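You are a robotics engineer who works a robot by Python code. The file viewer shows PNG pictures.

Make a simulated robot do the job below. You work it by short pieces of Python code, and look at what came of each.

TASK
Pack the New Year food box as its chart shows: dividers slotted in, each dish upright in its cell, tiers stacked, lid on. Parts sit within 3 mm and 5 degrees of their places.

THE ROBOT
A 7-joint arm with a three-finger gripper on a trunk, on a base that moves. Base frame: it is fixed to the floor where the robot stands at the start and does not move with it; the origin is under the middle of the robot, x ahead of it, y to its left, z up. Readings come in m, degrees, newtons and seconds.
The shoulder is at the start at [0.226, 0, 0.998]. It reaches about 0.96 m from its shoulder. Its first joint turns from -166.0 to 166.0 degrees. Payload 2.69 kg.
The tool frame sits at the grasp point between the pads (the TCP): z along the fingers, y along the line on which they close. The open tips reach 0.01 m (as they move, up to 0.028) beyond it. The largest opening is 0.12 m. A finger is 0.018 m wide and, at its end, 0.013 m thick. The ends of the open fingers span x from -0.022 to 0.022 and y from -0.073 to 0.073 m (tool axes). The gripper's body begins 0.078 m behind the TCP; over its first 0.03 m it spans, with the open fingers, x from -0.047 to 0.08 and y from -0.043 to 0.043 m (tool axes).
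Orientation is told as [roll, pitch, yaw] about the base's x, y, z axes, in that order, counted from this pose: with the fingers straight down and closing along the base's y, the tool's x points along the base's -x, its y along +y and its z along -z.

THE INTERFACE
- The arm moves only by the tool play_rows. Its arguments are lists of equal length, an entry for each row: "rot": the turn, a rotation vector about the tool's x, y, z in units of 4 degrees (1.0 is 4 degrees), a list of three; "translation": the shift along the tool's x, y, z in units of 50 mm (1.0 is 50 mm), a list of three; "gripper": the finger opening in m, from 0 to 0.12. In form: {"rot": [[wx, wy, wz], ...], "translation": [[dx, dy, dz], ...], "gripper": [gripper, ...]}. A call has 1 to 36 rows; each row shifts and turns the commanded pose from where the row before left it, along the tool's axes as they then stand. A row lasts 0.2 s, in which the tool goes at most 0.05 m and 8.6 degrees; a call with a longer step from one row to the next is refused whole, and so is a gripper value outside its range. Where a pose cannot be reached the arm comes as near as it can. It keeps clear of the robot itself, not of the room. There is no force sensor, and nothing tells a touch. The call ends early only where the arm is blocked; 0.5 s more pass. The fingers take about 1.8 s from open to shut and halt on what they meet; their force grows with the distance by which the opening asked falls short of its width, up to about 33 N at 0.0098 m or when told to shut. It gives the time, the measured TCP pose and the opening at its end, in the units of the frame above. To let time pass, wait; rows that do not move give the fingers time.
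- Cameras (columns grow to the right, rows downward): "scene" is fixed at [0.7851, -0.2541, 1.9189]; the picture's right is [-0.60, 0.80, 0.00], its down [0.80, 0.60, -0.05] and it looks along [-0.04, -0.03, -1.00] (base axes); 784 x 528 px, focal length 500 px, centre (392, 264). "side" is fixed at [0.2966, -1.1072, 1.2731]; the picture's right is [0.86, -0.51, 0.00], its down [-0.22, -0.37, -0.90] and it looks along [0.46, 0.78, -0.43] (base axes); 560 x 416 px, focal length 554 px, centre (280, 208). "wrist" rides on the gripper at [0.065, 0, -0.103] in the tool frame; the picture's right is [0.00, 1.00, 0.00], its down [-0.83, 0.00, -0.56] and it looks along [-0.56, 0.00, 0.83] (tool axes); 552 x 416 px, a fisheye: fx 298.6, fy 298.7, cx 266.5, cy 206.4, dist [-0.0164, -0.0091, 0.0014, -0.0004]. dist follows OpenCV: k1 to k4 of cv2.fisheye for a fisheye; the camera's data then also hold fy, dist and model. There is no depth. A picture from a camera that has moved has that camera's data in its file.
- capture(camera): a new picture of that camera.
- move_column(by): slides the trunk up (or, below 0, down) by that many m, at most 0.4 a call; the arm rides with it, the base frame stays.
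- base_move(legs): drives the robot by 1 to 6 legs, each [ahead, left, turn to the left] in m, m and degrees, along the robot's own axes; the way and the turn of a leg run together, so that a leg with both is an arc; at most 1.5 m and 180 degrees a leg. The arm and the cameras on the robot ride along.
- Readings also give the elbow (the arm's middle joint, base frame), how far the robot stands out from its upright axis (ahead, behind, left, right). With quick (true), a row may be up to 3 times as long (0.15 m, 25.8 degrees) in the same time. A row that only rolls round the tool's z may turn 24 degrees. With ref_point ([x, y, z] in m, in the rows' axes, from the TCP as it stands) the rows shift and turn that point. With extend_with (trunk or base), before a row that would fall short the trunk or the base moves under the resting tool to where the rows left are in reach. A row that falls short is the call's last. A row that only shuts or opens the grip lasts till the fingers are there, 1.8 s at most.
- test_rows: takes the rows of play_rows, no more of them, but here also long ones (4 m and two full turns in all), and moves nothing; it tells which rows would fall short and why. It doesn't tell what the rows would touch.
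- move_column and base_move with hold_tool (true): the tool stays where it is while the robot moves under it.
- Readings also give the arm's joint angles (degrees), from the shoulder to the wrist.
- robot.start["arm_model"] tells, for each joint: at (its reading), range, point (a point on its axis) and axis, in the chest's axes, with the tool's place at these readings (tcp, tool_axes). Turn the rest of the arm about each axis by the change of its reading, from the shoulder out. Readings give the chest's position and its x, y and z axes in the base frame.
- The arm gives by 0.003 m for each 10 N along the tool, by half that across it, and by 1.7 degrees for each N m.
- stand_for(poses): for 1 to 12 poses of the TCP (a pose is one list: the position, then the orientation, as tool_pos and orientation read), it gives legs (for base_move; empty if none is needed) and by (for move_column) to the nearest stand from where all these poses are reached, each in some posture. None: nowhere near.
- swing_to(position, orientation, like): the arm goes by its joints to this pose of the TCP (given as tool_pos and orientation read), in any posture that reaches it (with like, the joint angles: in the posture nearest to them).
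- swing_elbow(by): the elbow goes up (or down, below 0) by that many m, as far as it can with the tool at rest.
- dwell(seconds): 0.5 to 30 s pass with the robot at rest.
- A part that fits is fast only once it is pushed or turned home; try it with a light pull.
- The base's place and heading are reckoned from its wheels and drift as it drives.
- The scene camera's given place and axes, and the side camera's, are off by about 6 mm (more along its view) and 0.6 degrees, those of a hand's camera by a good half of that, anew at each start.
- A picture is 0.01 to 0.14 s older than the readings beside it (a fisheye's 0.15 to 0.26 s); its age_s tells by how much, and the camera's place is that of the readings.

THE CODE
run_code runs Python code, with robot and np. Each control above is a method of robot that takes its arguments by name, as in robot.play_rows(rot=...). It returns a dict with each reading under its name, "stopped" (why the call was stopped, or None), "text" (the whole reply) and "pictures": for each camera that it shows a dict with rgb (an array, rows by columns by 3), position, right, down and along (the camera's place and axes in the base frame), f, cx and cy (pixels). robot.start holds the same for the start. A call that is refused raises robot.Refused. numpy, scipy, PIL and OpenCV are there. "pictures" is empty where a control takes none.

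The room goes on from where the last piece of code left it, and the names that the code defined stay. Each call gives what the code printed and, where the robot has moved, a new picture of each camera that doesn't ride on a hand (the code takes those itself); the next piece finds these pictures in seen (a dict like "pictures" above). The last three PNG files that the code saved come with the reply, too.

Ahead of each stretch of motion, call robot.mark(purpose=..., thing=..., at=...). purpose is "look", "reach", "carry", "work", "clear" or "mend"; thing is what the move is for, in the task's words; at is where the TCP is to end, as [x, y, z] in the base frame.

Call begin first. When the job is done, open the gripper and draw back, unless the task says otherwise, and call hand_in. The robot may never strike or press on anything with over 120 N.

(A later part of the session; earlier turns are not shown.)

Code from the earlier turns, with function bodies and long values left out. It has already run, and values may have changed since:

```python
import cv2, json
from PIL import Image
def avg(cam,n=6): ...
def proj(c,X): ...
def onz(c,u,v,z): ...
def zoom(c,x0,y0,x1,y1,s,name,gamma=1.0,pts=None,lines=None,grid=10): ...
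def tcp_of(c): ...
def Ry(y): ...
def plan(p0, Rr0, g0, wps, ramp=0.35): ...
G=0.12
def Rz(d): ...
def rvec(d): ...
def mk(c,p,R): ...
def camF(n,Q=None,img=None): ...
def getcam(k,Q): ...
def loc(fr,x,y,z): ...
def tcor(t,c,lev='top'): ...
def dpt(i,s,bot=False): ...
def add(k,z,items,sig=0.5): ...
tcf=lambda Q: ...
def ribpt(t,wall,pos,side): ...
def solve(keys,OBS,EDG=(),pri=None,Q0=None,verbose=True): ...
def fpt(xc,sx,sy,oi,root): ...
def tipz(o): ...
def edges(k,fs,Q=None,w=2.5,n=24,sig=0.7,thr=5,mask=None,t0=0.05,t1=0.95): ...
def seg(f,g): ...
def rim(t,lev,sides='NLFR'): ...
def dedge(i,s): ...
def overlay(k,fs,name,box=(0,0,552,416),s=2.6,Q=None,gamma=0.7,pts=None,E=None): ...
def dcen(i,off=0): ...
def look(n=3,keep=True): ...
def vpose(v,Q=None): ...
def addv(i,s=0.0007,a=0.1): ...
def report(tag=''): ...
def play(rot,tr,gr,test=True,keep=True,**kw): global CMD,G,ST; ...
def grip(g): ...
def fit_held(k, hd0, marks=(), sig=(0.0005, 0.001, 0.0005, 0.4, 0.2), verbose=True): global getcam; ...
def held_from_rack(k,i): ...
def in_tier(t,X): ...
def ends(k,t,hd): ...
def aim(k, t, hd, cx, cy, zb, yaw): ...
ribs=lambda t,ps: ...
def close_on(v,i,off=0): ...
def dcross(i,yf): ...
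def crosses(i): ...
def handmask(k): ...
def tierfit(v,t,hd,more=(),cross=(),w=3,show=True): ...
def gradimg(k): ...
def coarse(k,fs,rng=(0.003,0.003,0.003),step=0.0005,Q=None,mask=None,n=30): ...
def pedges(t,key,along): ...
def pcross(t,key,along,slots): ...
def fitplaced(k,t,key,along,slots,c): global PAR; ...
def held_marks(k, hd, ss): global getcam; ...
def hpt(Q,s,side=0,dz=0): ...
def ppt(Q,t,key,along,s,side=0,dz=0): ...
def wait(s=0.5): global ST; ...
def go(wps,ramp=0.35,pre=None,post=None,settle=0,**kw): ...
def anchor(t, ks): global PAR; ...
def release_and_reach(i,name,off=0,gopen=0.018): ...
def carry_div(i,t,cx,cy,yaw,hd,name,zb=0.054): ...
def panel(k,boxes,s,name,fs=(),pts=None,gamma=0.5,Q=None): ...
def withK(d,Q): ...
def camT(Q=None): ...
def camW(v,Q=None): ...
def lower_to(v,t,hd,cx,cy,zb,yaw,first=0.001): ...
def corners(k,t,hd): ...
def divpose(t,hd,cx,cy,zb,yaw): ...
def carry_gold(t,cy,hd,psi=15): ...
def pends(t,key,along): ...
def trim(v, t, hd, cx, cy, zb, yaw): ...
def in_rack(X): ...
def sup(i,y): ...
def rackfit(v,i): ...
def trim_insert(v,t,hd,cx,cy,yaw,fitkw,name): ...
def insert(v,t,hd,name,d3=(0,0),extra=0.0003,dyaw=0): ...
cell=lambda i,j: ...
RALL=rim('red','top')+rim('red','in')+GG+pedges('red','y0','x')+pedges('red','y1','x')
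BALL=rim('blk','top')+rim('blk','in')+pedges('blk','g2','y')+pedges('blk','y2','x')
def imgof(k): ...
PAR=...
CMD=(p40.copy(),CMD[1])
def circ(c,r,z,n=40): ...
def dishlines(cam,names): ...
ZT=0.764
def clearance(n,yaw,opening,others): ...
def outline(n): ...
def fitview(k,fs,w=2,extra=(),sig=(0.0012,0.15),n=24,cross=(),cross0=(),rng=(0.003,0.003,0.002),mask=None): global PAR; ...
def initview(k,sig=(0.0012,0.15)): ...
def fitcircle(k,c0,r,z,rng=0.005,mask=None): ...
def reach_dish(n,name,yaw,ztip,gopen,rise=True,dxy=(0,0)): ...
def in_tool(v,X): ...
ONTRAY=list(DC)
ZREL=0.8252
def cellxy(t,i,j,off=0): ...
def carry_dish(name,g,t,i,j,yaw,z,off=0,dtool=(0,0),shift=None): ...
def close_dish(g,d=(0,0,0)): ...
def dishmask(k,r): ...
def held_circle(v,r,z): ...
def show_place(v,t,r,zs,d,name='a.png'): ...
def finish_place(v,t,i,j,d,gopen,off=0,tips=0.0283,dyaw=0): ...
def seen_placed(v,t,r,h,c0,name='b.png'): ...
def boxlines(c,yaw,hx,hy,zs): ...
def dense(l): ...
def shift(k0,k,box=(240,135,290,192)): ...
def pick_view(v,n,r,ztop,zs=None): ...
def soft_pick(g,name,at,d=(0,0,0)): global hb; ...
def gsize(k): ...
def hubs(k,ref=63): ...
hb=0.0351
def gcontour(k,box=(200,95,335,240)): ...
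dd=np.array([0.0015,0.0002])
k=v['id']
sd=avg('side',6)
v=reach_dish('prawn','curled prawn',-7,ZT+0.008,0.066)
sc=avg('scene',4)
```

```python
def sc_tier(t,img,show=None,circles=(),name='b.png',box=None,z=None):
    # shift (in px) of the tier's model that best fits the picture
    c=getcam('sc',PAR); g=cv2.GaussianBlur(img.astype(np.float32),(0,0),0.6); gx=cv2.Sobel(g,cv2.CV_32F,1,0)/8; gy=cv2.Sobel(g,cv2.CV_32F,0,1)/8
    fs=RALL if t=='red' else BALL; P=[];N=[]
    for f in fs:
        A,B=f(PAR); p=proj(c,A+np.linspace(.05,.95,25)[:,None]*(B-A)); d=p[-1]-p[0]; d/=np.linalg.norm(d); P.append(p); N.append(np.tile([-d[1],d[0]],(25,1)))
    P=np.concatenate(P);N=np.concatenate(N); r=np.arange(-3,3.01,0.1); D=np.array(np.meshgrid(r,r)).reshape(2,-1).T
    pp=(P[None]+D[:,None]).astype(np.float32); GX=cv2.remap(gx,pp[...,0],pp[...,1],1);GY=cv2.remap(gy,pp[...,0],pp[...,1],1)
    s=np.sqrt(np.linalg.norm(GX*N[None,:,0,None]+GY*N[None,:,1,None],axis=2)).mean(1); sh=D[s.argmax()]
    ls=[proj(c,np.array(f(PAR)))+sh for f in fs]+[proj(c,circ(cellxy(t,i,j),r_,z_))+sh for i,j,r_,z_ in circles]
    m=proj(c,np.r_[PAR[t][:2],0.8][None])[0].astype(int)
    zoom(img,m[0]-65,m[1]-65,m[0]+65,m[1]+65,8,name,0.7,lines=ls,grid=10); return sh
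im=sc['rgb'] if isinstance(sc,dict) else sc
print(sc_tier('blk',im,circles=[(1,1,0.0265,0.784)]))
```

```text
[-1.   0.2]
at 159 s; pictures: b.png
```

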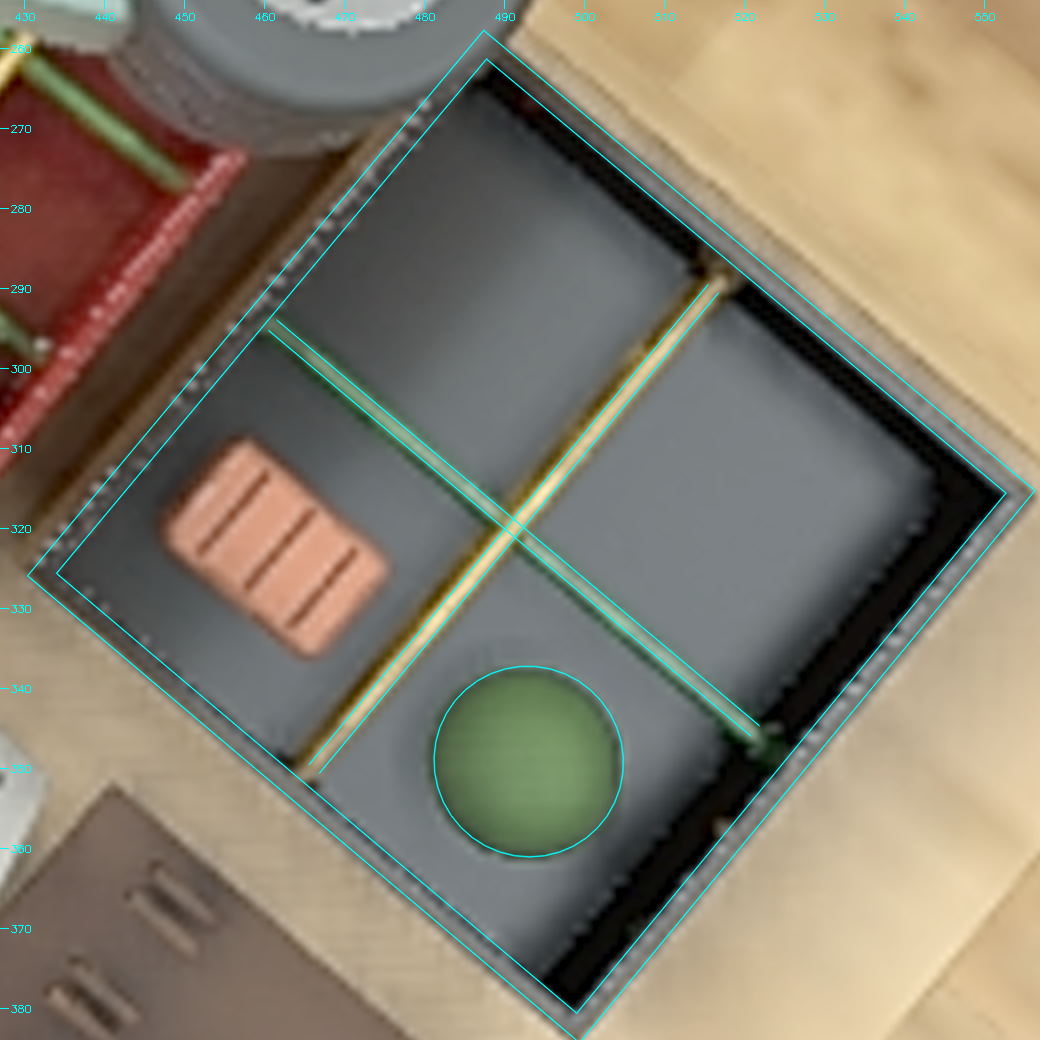

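```python
def step_pick(gs,name,at,d=(0,0,0),box=(190,95,340,235)):
    global hb
    v=go([dict(p=CMD[0]+CMD[1]@np.array(d),v=0.02,g=gs[0])],ramp=0.1) if np.abs(d).max()>0 else None
    gs=list(gs[1:] if v else gs)+[gs[-1]]*2
    v=play([[0,0,0]]*len(gs),[[0,0,0]]*len(gs),gs,test=False); initview(v['id']); hb=vpose(v)[0][2]-ZT; k0=v['id']
    robot.mark(purpose='carry',thing=name,at=at)
    v=go([dict(p=CMD[0]+[0,0,0.008],v=0.04)],settle=2); k=v['id']; ims=[]
    for kk in(k0-1,k0,k):
        zoom(imgof(kk),*box,2.8,'a.png',0.9,grid=20); ims.append(np.array(Image.open('a.png')))
    Image.fromarray(np.hstack(ims)).save('a.png'); print('hb',hb); return v
v=step_pick([0.0595,0.0550,0.0510],'curled prawn',np.r_[cellxy('blk',-1,1),0.806].tolist(),d=(0,0.0013,0.001))
```

```text
[1 rows] t 159.3 cmd [ 0.719  -0.5565  0.8003] [ 0.  0. -7.] cam-cmd [0.8 1.1 0.4] [ 0.13 -0.39 -0.19] read-cmd [ 0.8  0.9 -1.1] open 0.06 q [-19  95  89 103  86  90 103] 
[4 rows] t 160.5 cmd [ 0.719  -0.5565  0.8003] [ 0.  0. -7.] cam-cmd [0.7 1.1 0.5] [ 0.15 -0.4  -0.19] read-cmd [ 0.8  0.9 -1.1] open 0.0529 q [-19  95  89 103  86  90 103] 
[5 rows] t 161.6 cmd [ 0.719  -0.5565  0.8083] [ 0.  0. -7.] cam-cmd [0.2 0.4 0.5] [ 0.17 -0.43 -0.2 ] read-cmd [ 0.6  1.5 -0.2] open 0.0529 q [-20  95  88 103  85  91 104] 
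hb 0.035912295897067015
at 162 s; pictures: scene, side, a.png
```

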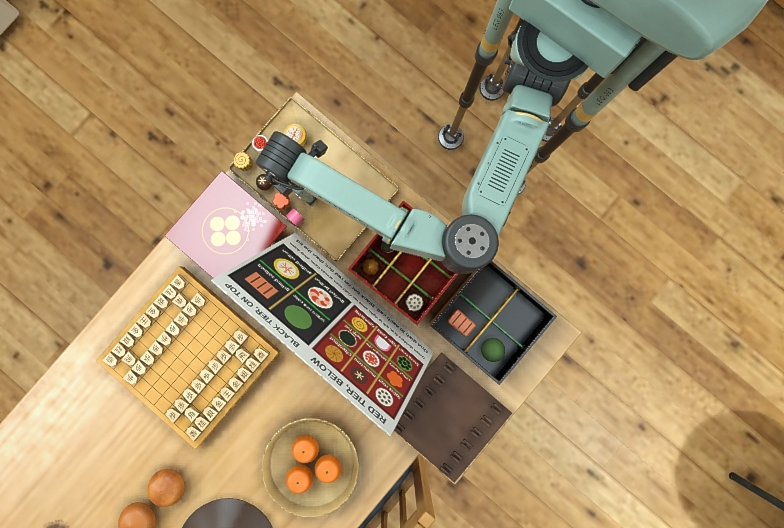

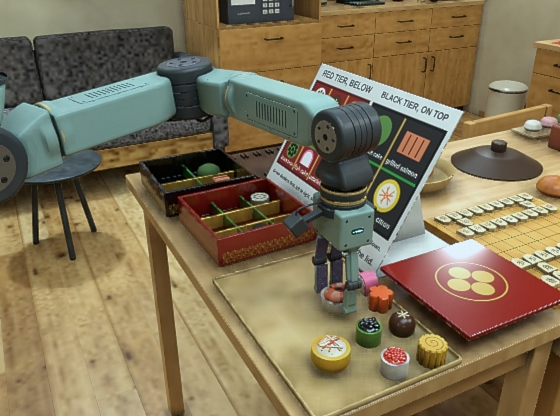

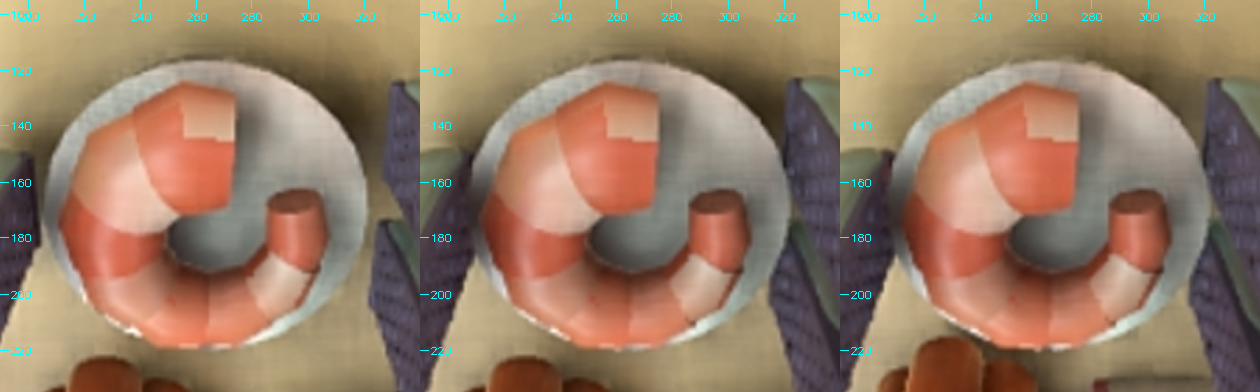

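```python
ONTRAY.remove('prawn')
v=carry_dish('curled prawn',G,'blk',-1,1,90,PAR['zf'][0]+hb+0.013,0)
k=v['id']; fitview(k,BALL,mask=dishmask(k,0.027))
d=held_circle(v,0.0268,hb-0.016); show_place(v,'blk',0.0268,[hb-0.016],d[:2])
```

```text
[25 rows] t 166.7 cmd [0.6602 0.0047 0.8194] [ 0.   -0.   86.83] cam-cmd [ 1.6  2.  -2.1] [-0.16 -0.26 -0.22] read-cmd [ 0.6  1.  -3.4] open 0.0529 q [-94  94  86 110  85  92  77] 
view 73 pose-cmd [-0.45 -0.09 -3.43] [-0.23 -0.42  0.1 ] n 123 rms 0.31
dish in tool [-0.  -0.4 19.9]
dish in tier [-47.3  46.1  26.9] tips 18.8
at 167 s; pictures: scene, side, a.png
```

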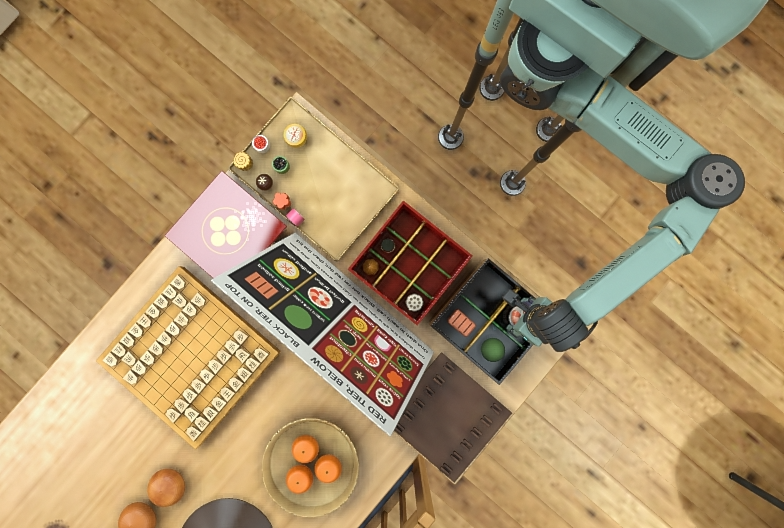

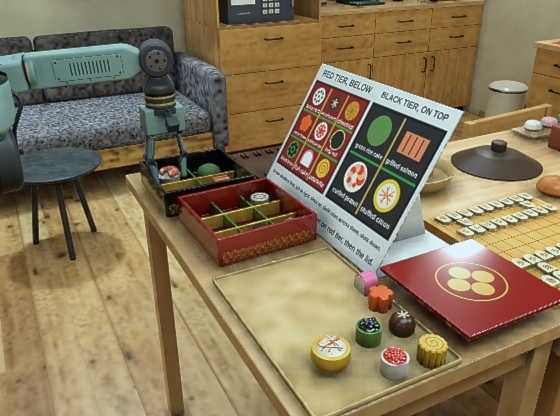

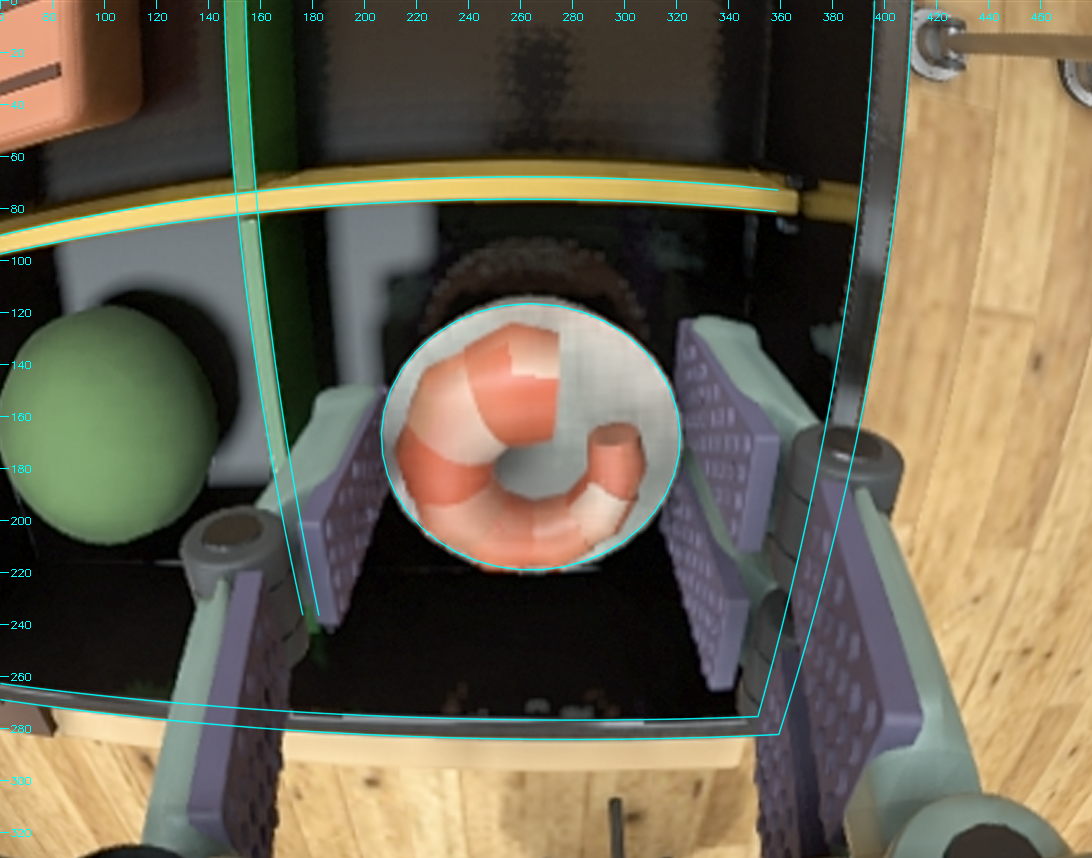

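```python
v=finish_place(v,'blk',-1,1,d[:2],0.0572,off=0.0003,tips=hb-0.028+0.0007)
seen_placed(v,'blk',0.0268,0.0155,cellxy('blk',-1,1))
for yaw in (60,70,75,80,85,90,95,100,110,120,130,140,150,160,180,225,-30,0,30,45):
    print(yaw,[round(clearance('carrot',yaw,o,ONTRAY+['lid'])*1000,1) for o in(0.042,0.046)],[round(clearance('citron',yaw,0.066,ONTRAY+['lid'])*1000,1)],[round(clearance('beans',yaw,0.046,ONTRAY+['lid'])*1000,1)])
```

```text
trim [  0.9   0.2 -10.2]
[7 rows] t 168.4 cmd [0.661  0.0049 0.8092] [ 0.   -0.   86.83] cam-cmd [ 2.6  1.6 -1.5] [-0.22 -0.36 -0.24] read-cmd [ 1.3  0.8 -2.1] open 0.0572 q [-94  93  86 110  86  92  77] 
view 74 pose-cmd [ 0.62 -0.68 -2.66] [-0.25 -0.38  0.07] n 121 rms 0.39
placed at [-45.8  46.2]
60 [np.float64(1.0), np.float64(0.3)] [np.float64(17.2)] [np.float64(2.0)]
70 [np.float64(0.7), np.float64(-1.0)] [np.float64(14.7)] [np.float64(0.4)]
75 [np.float64(0.8), np.float64(-1.2)] [np.float64(12.2)] [np.float64(0.6)]
80 [np.float64(0.9), np.float64(-1.1)] [np.float64(10.0)] [np.float64(1.1)]
85 [np.float64(1.2), np.float64(-0.8)] [np.float64(8.9)] [np.float64(1.1)]
90 [np.float64(1.0), np.float64(-0.8)] [np.float64(8.7)] [np.float64(0.8)]
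95 [np.float64(0.5), np.float64(-1.0)] [np.float64(9.2)] [np.float64(0.2)]
100 [np.float64(0.4), np.float64(-0.9)] [np.float64(9.5)] [np.float64(0.4)]
110 [np.float64(0.9), np.float64(-0.6)] [np.float64(8.8)] [np.float64(3.2)]
120 [np.float64(2.5), np.float64(0.5)] [np.float64(10.3)] [np.float64(6.7)]
130 [np.float64(3.0), np.float64(1.5)] [np.float64(15.1)] [np.float64(4.8)]
140 [np.float64(0.3), np.float64(-0.3)] [np.float64(21.9)] [np.float64(6.1)]
150 [np.float64(-0.6), np.float64(-1.8)] [np.float64(29.6)] [np.float64(8.0)]
160 [np.float64(-1.1), np.float64(-3.1)] [np.float64(36.9)] [np.float64(11.1)]
180 [np.float64(-1.0), np.float64(-3.0)] [np.float64(23.0)] [np.float64(11.6)]
225 [np.float64(-2.8), np.float64(-3.7)] [np.float64(17.7)] [np.float64(-2.0)]
-30 [np.float64(-4.6), np.float64(-6.2)] [np.float64(16.6)] [np.float64(10.9)]
0 [np.float64(-2.1), np.float64(-4.1)] [np.float64(35.8)] [np.float64(11.8)]
30 [np.float64(-4.4), np.float64(-6.3)] [np.float64(18.3)] [np.float64(17.0)]
45 [np.float64(-0.7), np.float64(-0.7)] [np.float64(17.7)] [np.float64(8.0)]
at 168 s; pictures: scene, side, b.png
```

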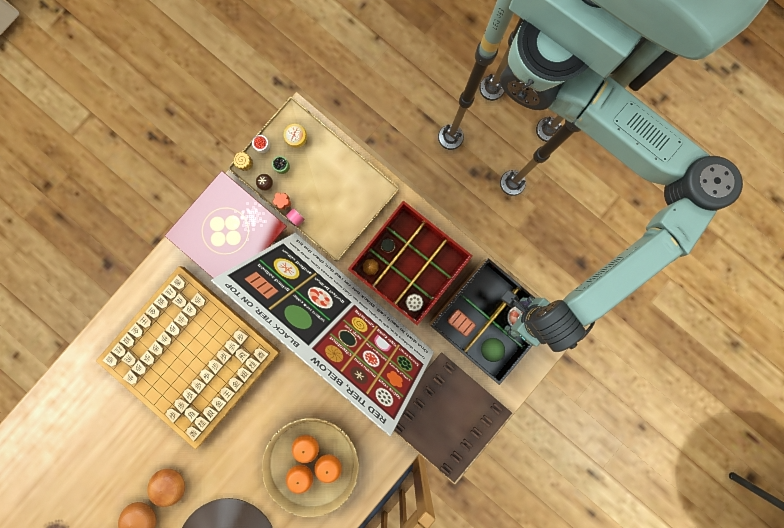

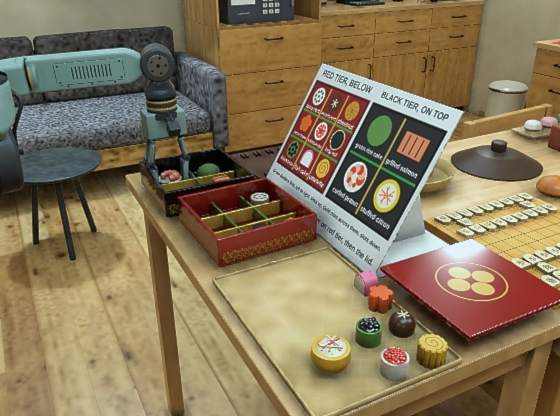

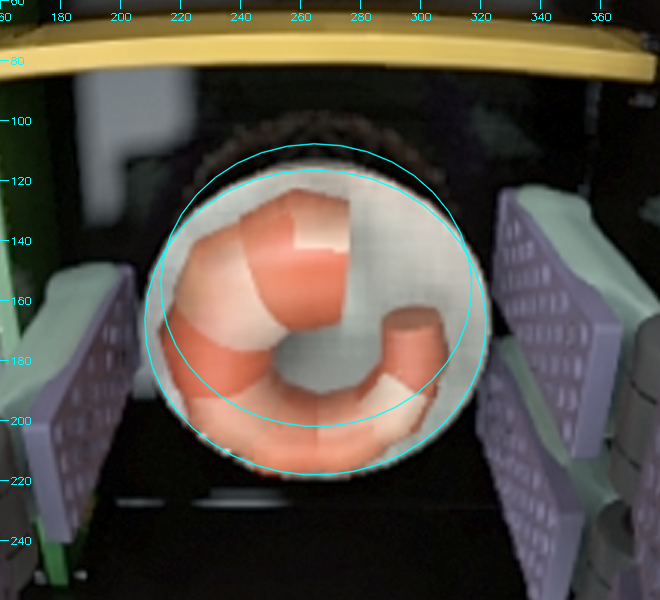

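```python
robot.mark(purpose='clear',thing='curled prawn',at=[CMD[0][0],CMD[0][1],0.88])
v=reach_dish('citron','stuffed citron',65,ZT+0.010,0.066)
d=pick_view(v,'citron',0.0235,0.793,zs=(0.793,))
k=v['id']; c=getcam(k,PAR); p,R=vpose(v); cc=(p+R@d)[:2]
zoom(imgof(k),160,70,380,270,3.3,'a.png',0.9,lines=[proj(c,circ(cc,r,z)) for r,z in((0.0235,0.793),(0.0265,0.781))],grid=20)
```

```text
clearance 17.4
[24 rows] t 173.3 cmd [ 0.6381 -0.6509  0.8033] [ 0. -0. 65.] cam-cmd [-0.6 -1.2 -1.8] [-0.07 -0.15 -0.31] read-cmd [-0.1  1.3 -1.7] open 0.066 q [ -5 104  96 104  78  81  18] 
found [ 0.  -3.2] in tool [ 1.1 -1.   8.8]
at 173 s; pictures: scene, side, a.png
```

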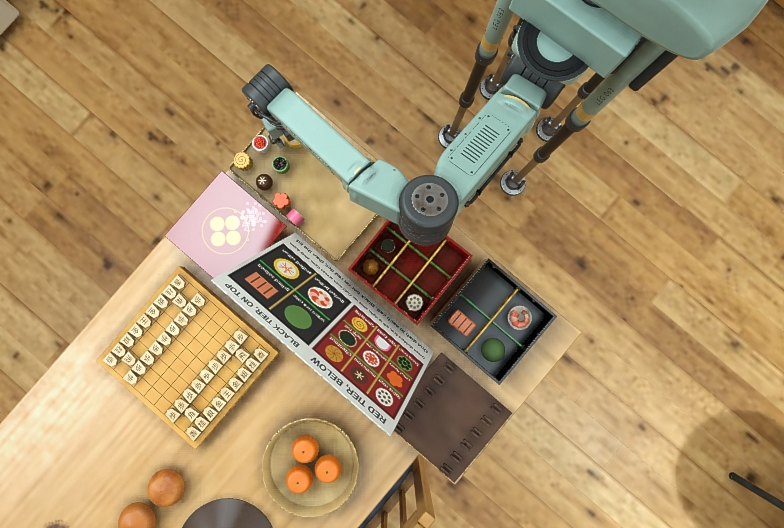

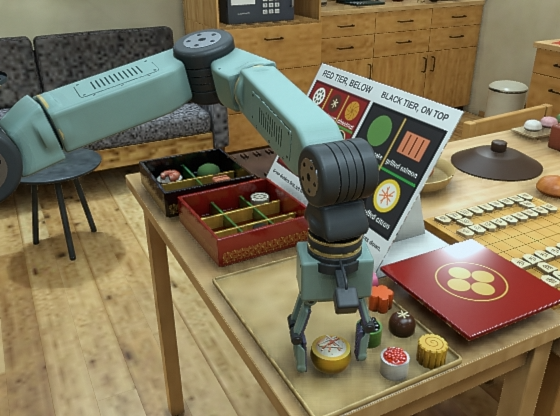

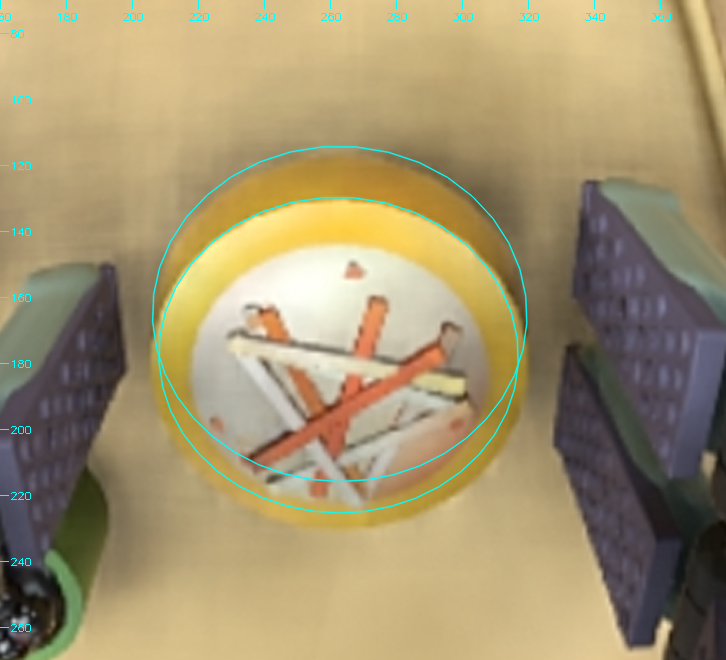

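```python
c=camT(); p,R=vpose(v); H=p[2]-ZT; print('H',H)
for z in (0.029,0.027,0.025,0.020,0.017):
    L=onz(c,205.3,182,H-z); Rr=onz(c,320,182,H-z); T=onz(c,263,129.5,H-z); B=onz(c,263,230,H-z)
    print(z,'w',round((Rr[1]-L[1])*1000,1),'yc',round((Rr[1]+L[1])*500,1),'l',round((T[0]-B[0])*1000,1),'xc',round((T[0]+B[0])*500,1),'front',round(onz(c,263,116.5,H-z)[0]*1000,1))
sd=avg('side',4); zoom(sd,295,320,375,385,14,'b.png',0.85,grid=10)
zoom(imgof(v['id']),190,100,340,245,6,'a.png',1.2,grid=10)
```

```text
H 0.03775284568905901
0.029 w 49.7 yc -0.9 l 49.9 xc -0.3 front 30.1
0.027 w 50.6 yc -0.9 l 50.7 xc -1.4 front 29.5
0.025 w 51.5 yc -1.0 l 51.6 xc -2.5 front 28.9
0.02 w 53.7 yc -1.0 l 53.9 xc -5.3 front 27.4
0.017 w 55.1 yc -1.1 l 55.2 xc -7.0 front 26.6
at 173 s; pictures: b.png, a.png
```

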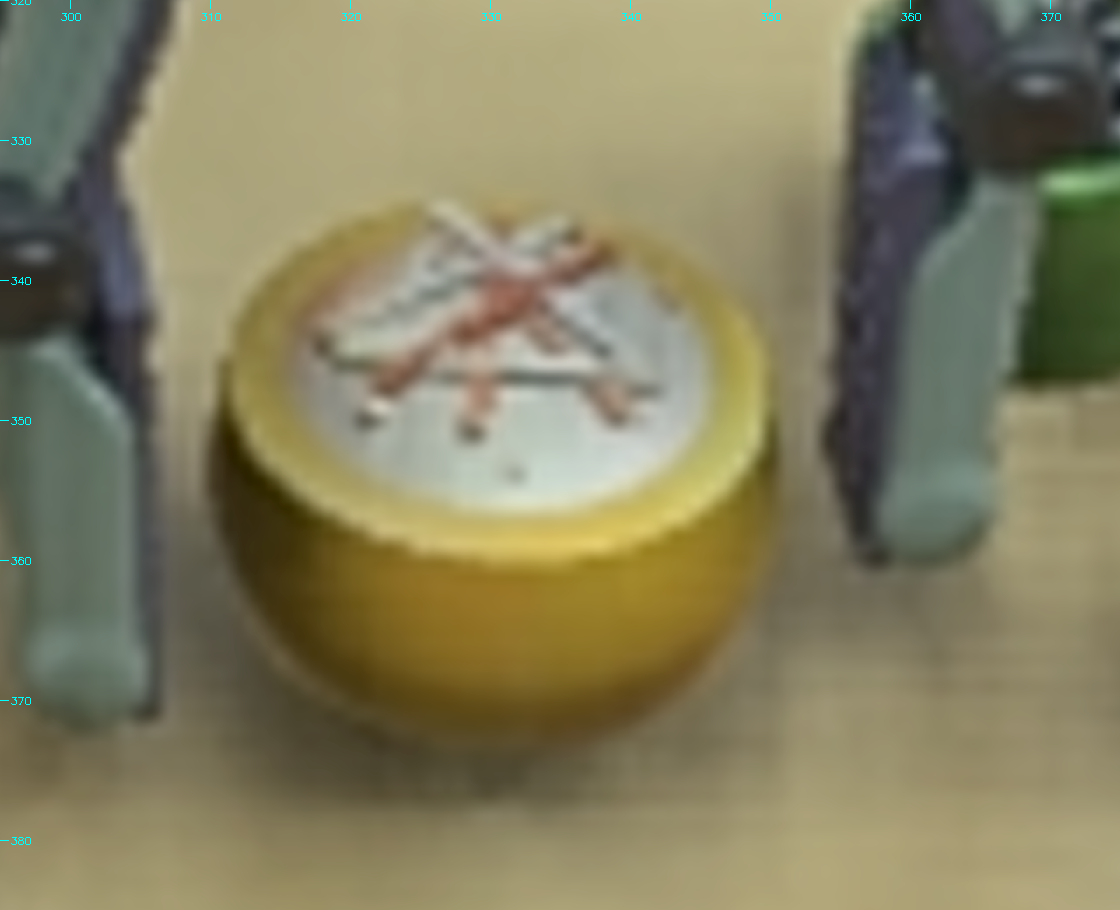

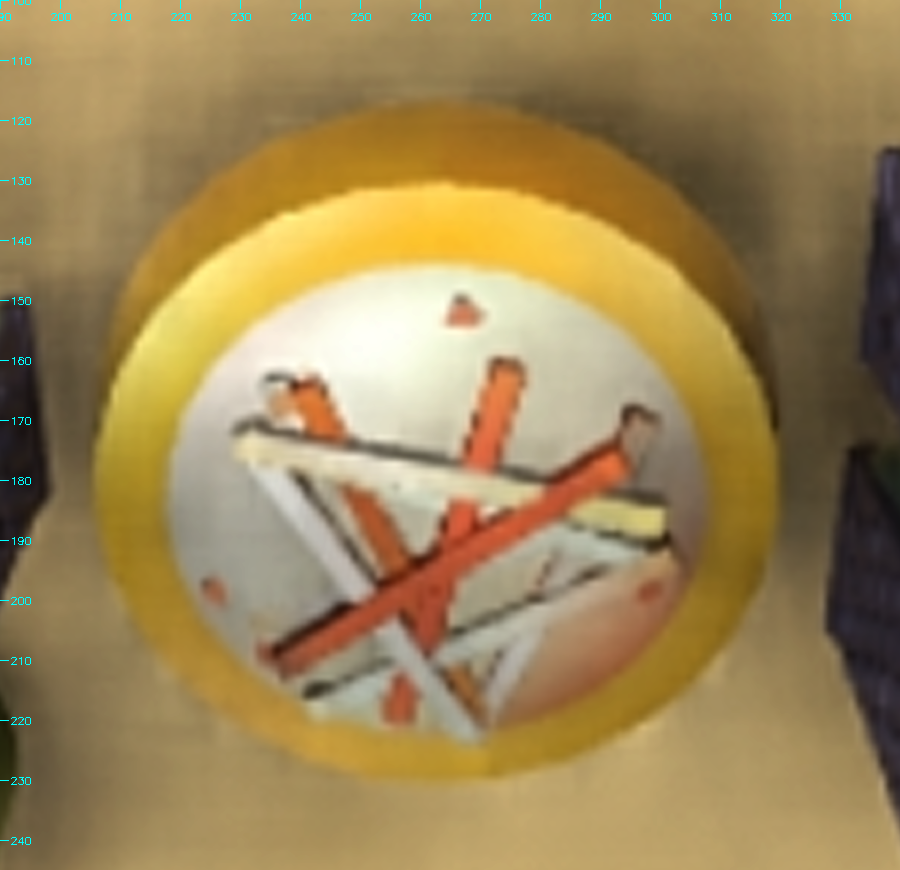

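```python
v=step_pick([0.0585,0.0535,0.0498],'stuffed citron',np.r_[cellxy('blk',-1,-1),0.808].tolist(),d=(-0.0005,-0.0007,0.0))
```

```text
[1 rows] t 174.0 cmd [ 0.639  -0.6507  0.8033] [ 0. -0. 65.] cam-cmd [-0.9  0.9  0.1] [-0.13 -0.11 -0.38] read-cmd [ 0.3  1.1 -1.5] open 0.0588 q [ -5 104  96 104  78  81  18] 
[4 rows] t 175.4 cmd [ 0.639  -0.6507  0.8033] [ 0. -0. 65.] cam-cmd [-0.8  1.   0.3] [-0.13 -0.1  -0.38] read-cmd [ 0.4  1.1 -1.4] open 0.0524 q [ -5 104  96 104  78  81  18] 
[5 rows] t 176.5 cmd [ 0.639  -0.6507  0.8113] [ 0. -0. 65.] cam-cmd [-0.1  0.6  0.1] [ 0.02 -0.09 -0.32] read-cmd [-1.4  0.6 -2. ] open 0.0524 q [ -5 105  95 104  77  81  18] 
hb 0.03880913079655124
at 177 s; pictures: scene, side, a.png
```

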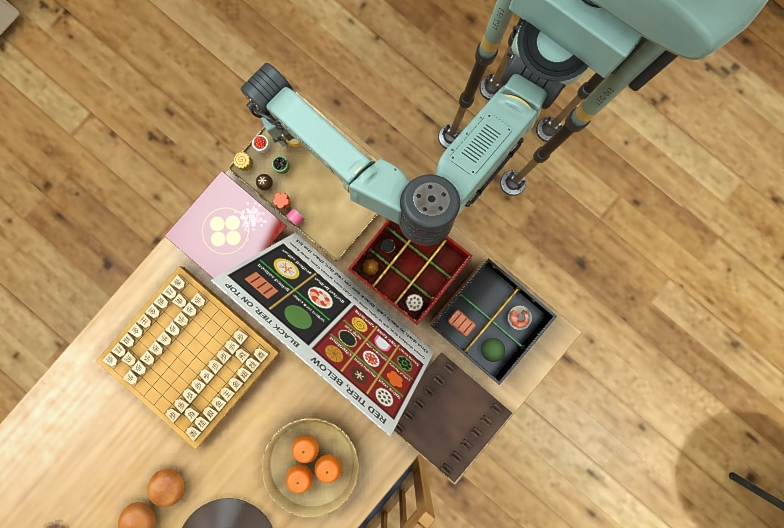

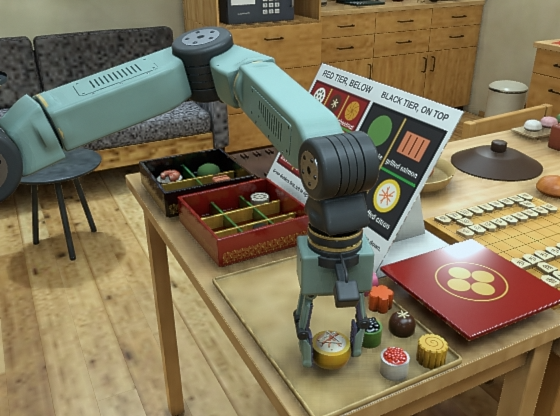

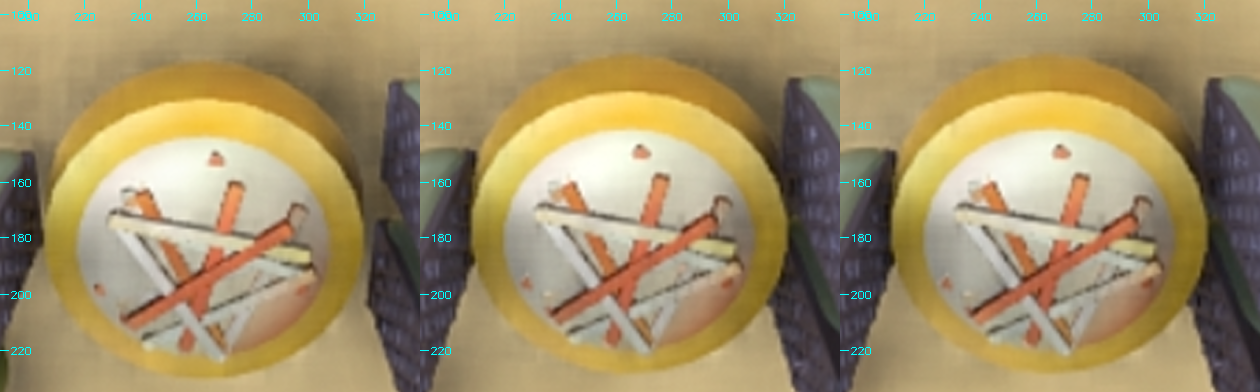

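```python
ONTRAY.remove('citron'); hb=0.0383
v=carry_dish('stuffed citron',G,'blk',-1,-1,90,PAR['zf'][0]+hb+0.012,0)
k=v['id']; fitview(k,BALL,mask=dishmask(k,0.027))
d=held_circle(v,0.025,hb-0.0285); show_place(v,'blk',0.025,[hb-0.0285],d[:2])
```

```text
[24 rows] t 181.4 cmd [ 0.655  -0.0884  0.8208] [ 0.   -0.   86.83] cam-cmd [ 1.9  1.5 -1.6] [ 0.09 -0.15 -0.17] read-cmd [ 2.2  2.3 -4.3] open 0.0524 q [-90  92  84 121  86  94  62] 
view 79 pose-cmd [ 0.22 -0.91 -3.16] [ 0.35 -0.02  0.4 ] n 120 rms 0.46
dish in tool [-0.2 -0.2  9.8]
dish in tier [-46.9 -47.6  38.6] tips 20.4
at 181 s; pictures: scene, side, a.png
```

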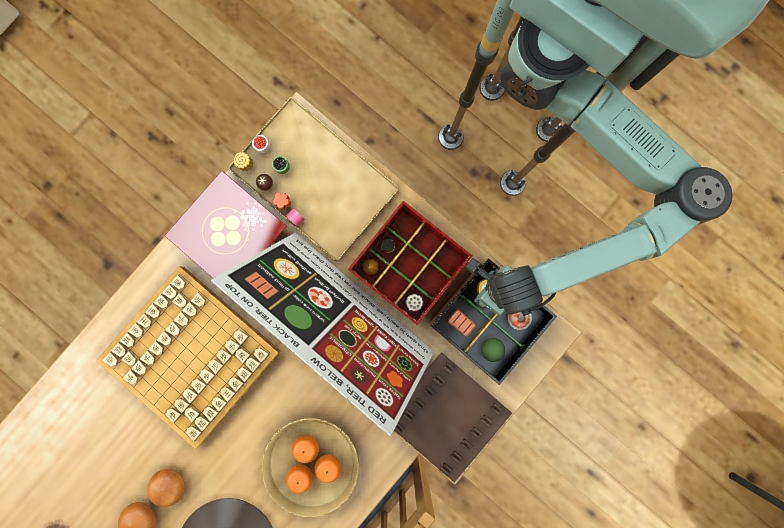

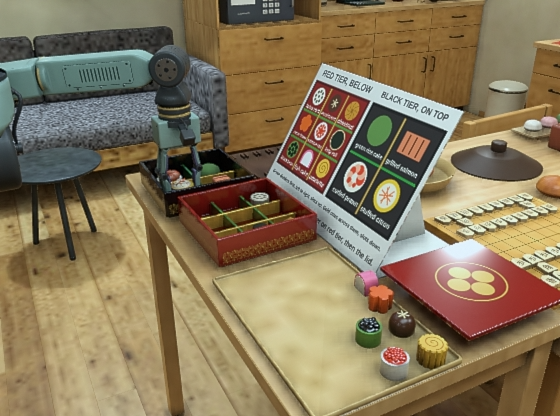

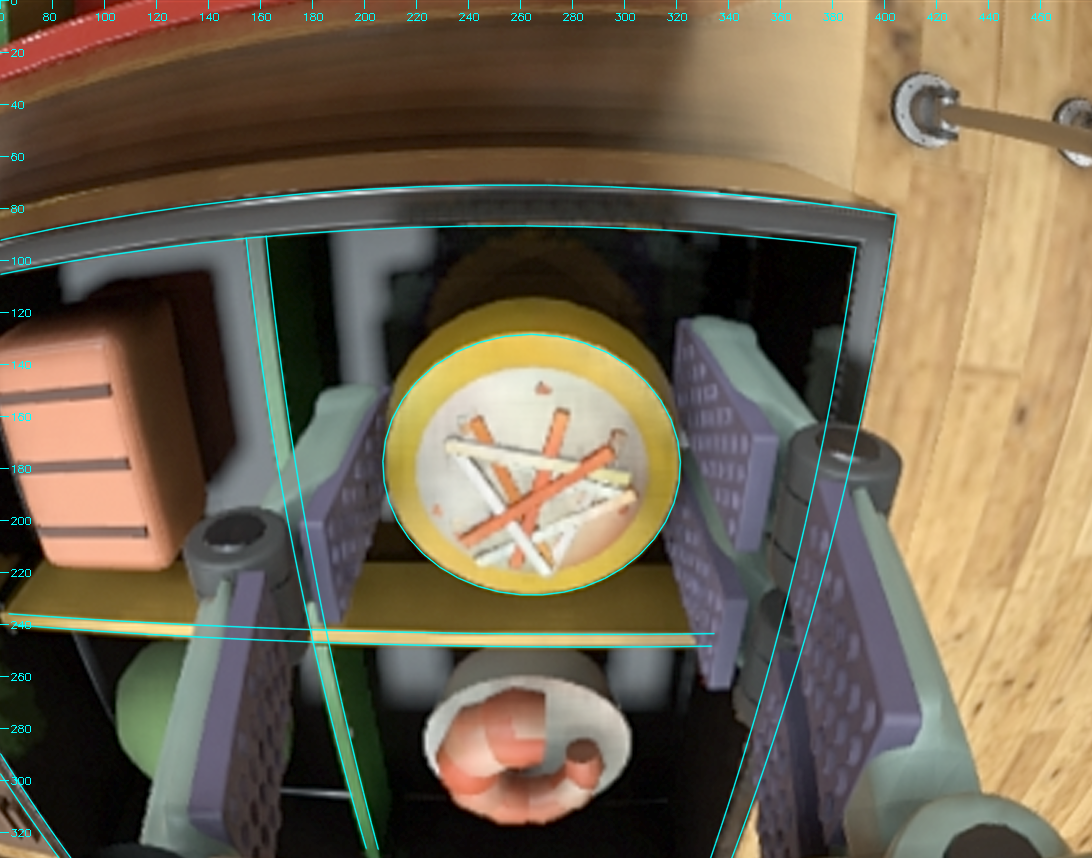

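```python
v=finish_place(v,'blk',-1,-1,d[:2],0.0572,off=0.0,tips=hb-0.028+0.0005)
seen_placed(v,'blk',0.025,0.028,cellxy('blk',-1,-1))
for n in ('beans','roe','mush','omel'):
    print(n,[(yaw,round(float(clearance(n,yaw,0.046,ONTRAY+['lid']))*1000)) for yaw in range(-45,226,15)])
```

```text
trim [ 0.4  0.8 -9.6]
[7 rows] t 183.1 cmd [ 0.6554 -0.0876  0.8112] [ 0.   -0.   86.83] cam-cmd [ 1.   0.9 -3.9] [-0.03 -0.19 -0.2 ] read-cmd [ 1.6  1.6 -4.5] open 0.0578 q [-90  91  85 121  87  94  62] 
view 80 pose-cmd [ 0.9  -0.78 -2.7 ] [ 0.08 -0.02  0.61] n 110 rms 0.48
placed at [-46.4 -46.6]
beans [(-45, 4), (-30, 11), (-15, 12), (0, 12), (15, 13), (30, 17), (45, 8), (60, 2), (75, 1), (90, 1), (105, 1), (120, 8), (135, 7), (150, 8), (165, 12), (180, 12), (195, 7), (210, 4), (225, -2)]
roe [(-45, 4), (-30, 8), (-15, 12), (0, 12), (15, 7), (30, 7), (45, 8), (60, 2), (75, 1), (90, 1), (105, 2), (120, 9), (135, 17), (150, 12), (165, 12), (180, 12), (195, 11), (210, 4), (225, -3)]
mush [(-45, 1), (-30, 3), (-15, 6), (0, 6), (15, 2), (30, 3), (45, -3), (60, -3), (75, 1), (90, 1), (105, -3), (120, -3), (135, 4), (150, 6), (165, 6), (180, 6), (195, 7), (210, 5), (225, 2)]
omel [(-45, 8), (-30, 9), (-15, 13), (0, 13), (15, 8), (30, 4), (45, -1), (60, -2), (75, 2), (90, 2), (105, -2), (120, -1), (135, 5), (150, 12), (165, 13), (180, 13), (195, 13), (210, 10), (225, 7)]
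at 183 s; pictures: scene, side, b.png
```

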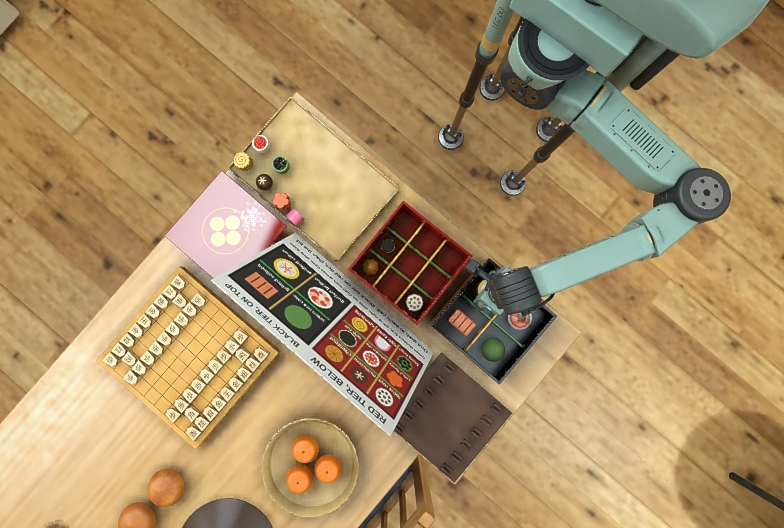

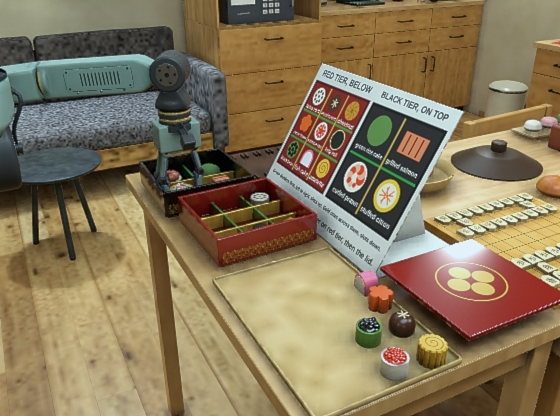

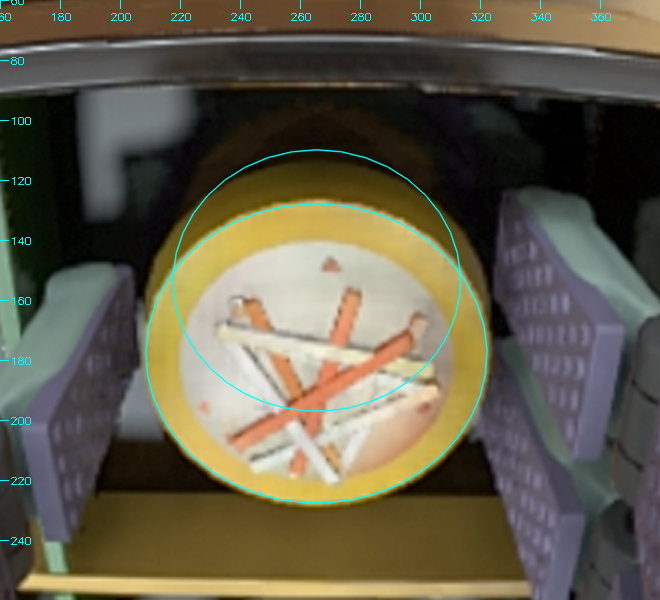

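```python
robot.mark(purpose='clear',thing='stuffed citron',at=[CMD[0][0],CMD[0][1],0.88])
v=reach_dish('roe','salmon roe',135,0.7805,0.047)
d=pick_view(v,'roe',0.018,0.787)
sd=avg('side',4); zoom(sd,355,310,455,395,11,'b.png',0.85,grid=10)
```

```text
clearance 16.7
[23 rows] t 187.8 cmd [ 0.7004 -0.7042  0.8098] [ -0.  -0. 135.] cam-cmd [-1.4  0.8 -0.6] [-0.04 -0.12 -0.45] read-cmd [-0.2  1.  -1.2] open 0.0469 q [  4 105 100  84  74  82 -41] 
found [-0.4  1.4] in tool [-1.2 -1.8 21.8]
at 188 s; pictures: scene, side, a.png, b.png
```

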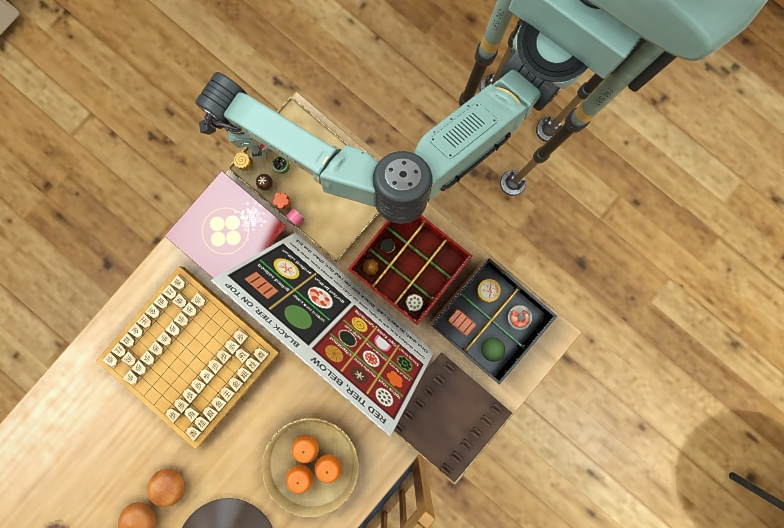

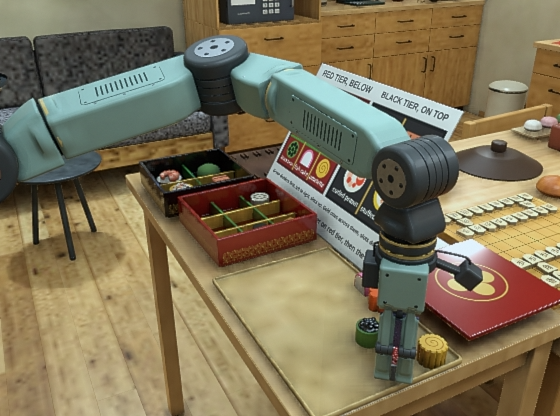

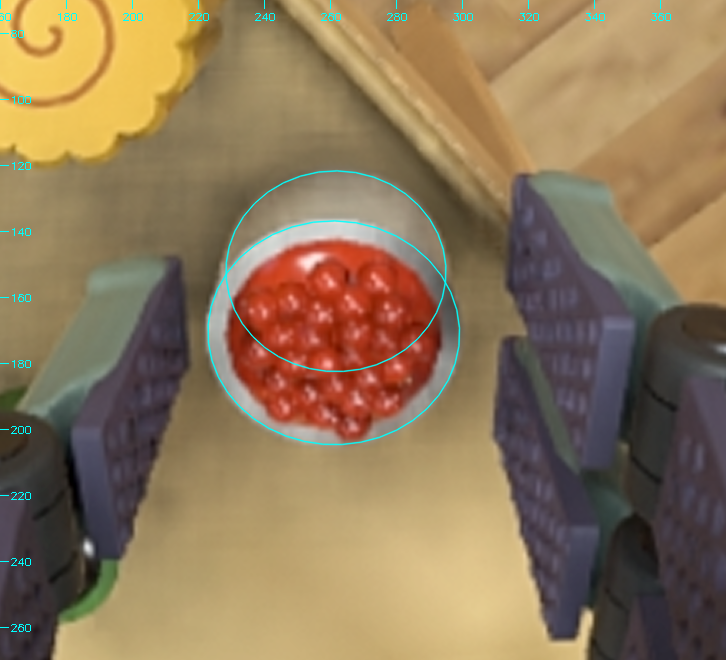

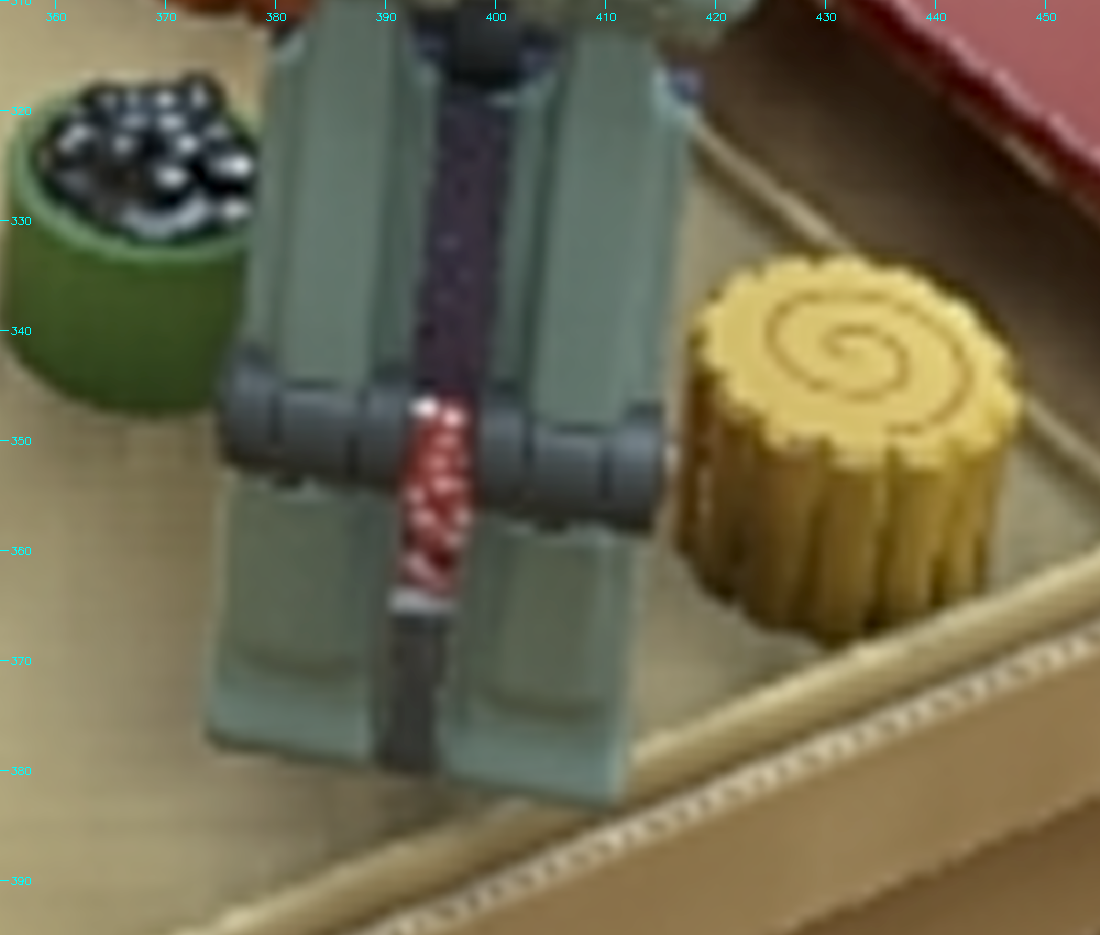

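```python
v=step_pick([0.0410,0.0365,0.0325],'salmon roe',np.r_[cellxy('red',0,0),ZREL].tolist(),d=(-0.001,-0.0016,0.0))
```

```text
[1 rows] t 188.7 cmd [ 0.7008 -0.7024  0.8098] [ -0.  -0. 135.] cam-cmd [-0.3  0.8 -1. ] [-0.09 -0.15 -0.44] read-cmd [-0.5  0.2 -1.7] open 0.0405 q [  4 105 100  84  74  82 -41] 
[4 rows] t 190.1 cmd [ 0.7008 -0.7024  0.8098] [ -0.  -0. 135.] cam-cmd [-0.2  0.9 -1.1] [-0.08 -0.14 -0.43] read-cmd [-0.4  0.3 -1.7] open 0.0352 q [  4 105 100  84  74  82 -41] 
[5 rows] t 191.2 cmd [ 0.7008 -0.7024  0.8178] [ -0.  -0. 135.] cam-cmd [ 0.3  1.2 -1.8] [-0.07 -0.18 -0.48] read-cmd [-0.3  0.3 -2. ] open 0.0352 q [  4 105 100  84  74  82 -41] 
hb 0.04461176456722593
at 191 s; pictures: scene, side, a.png
```

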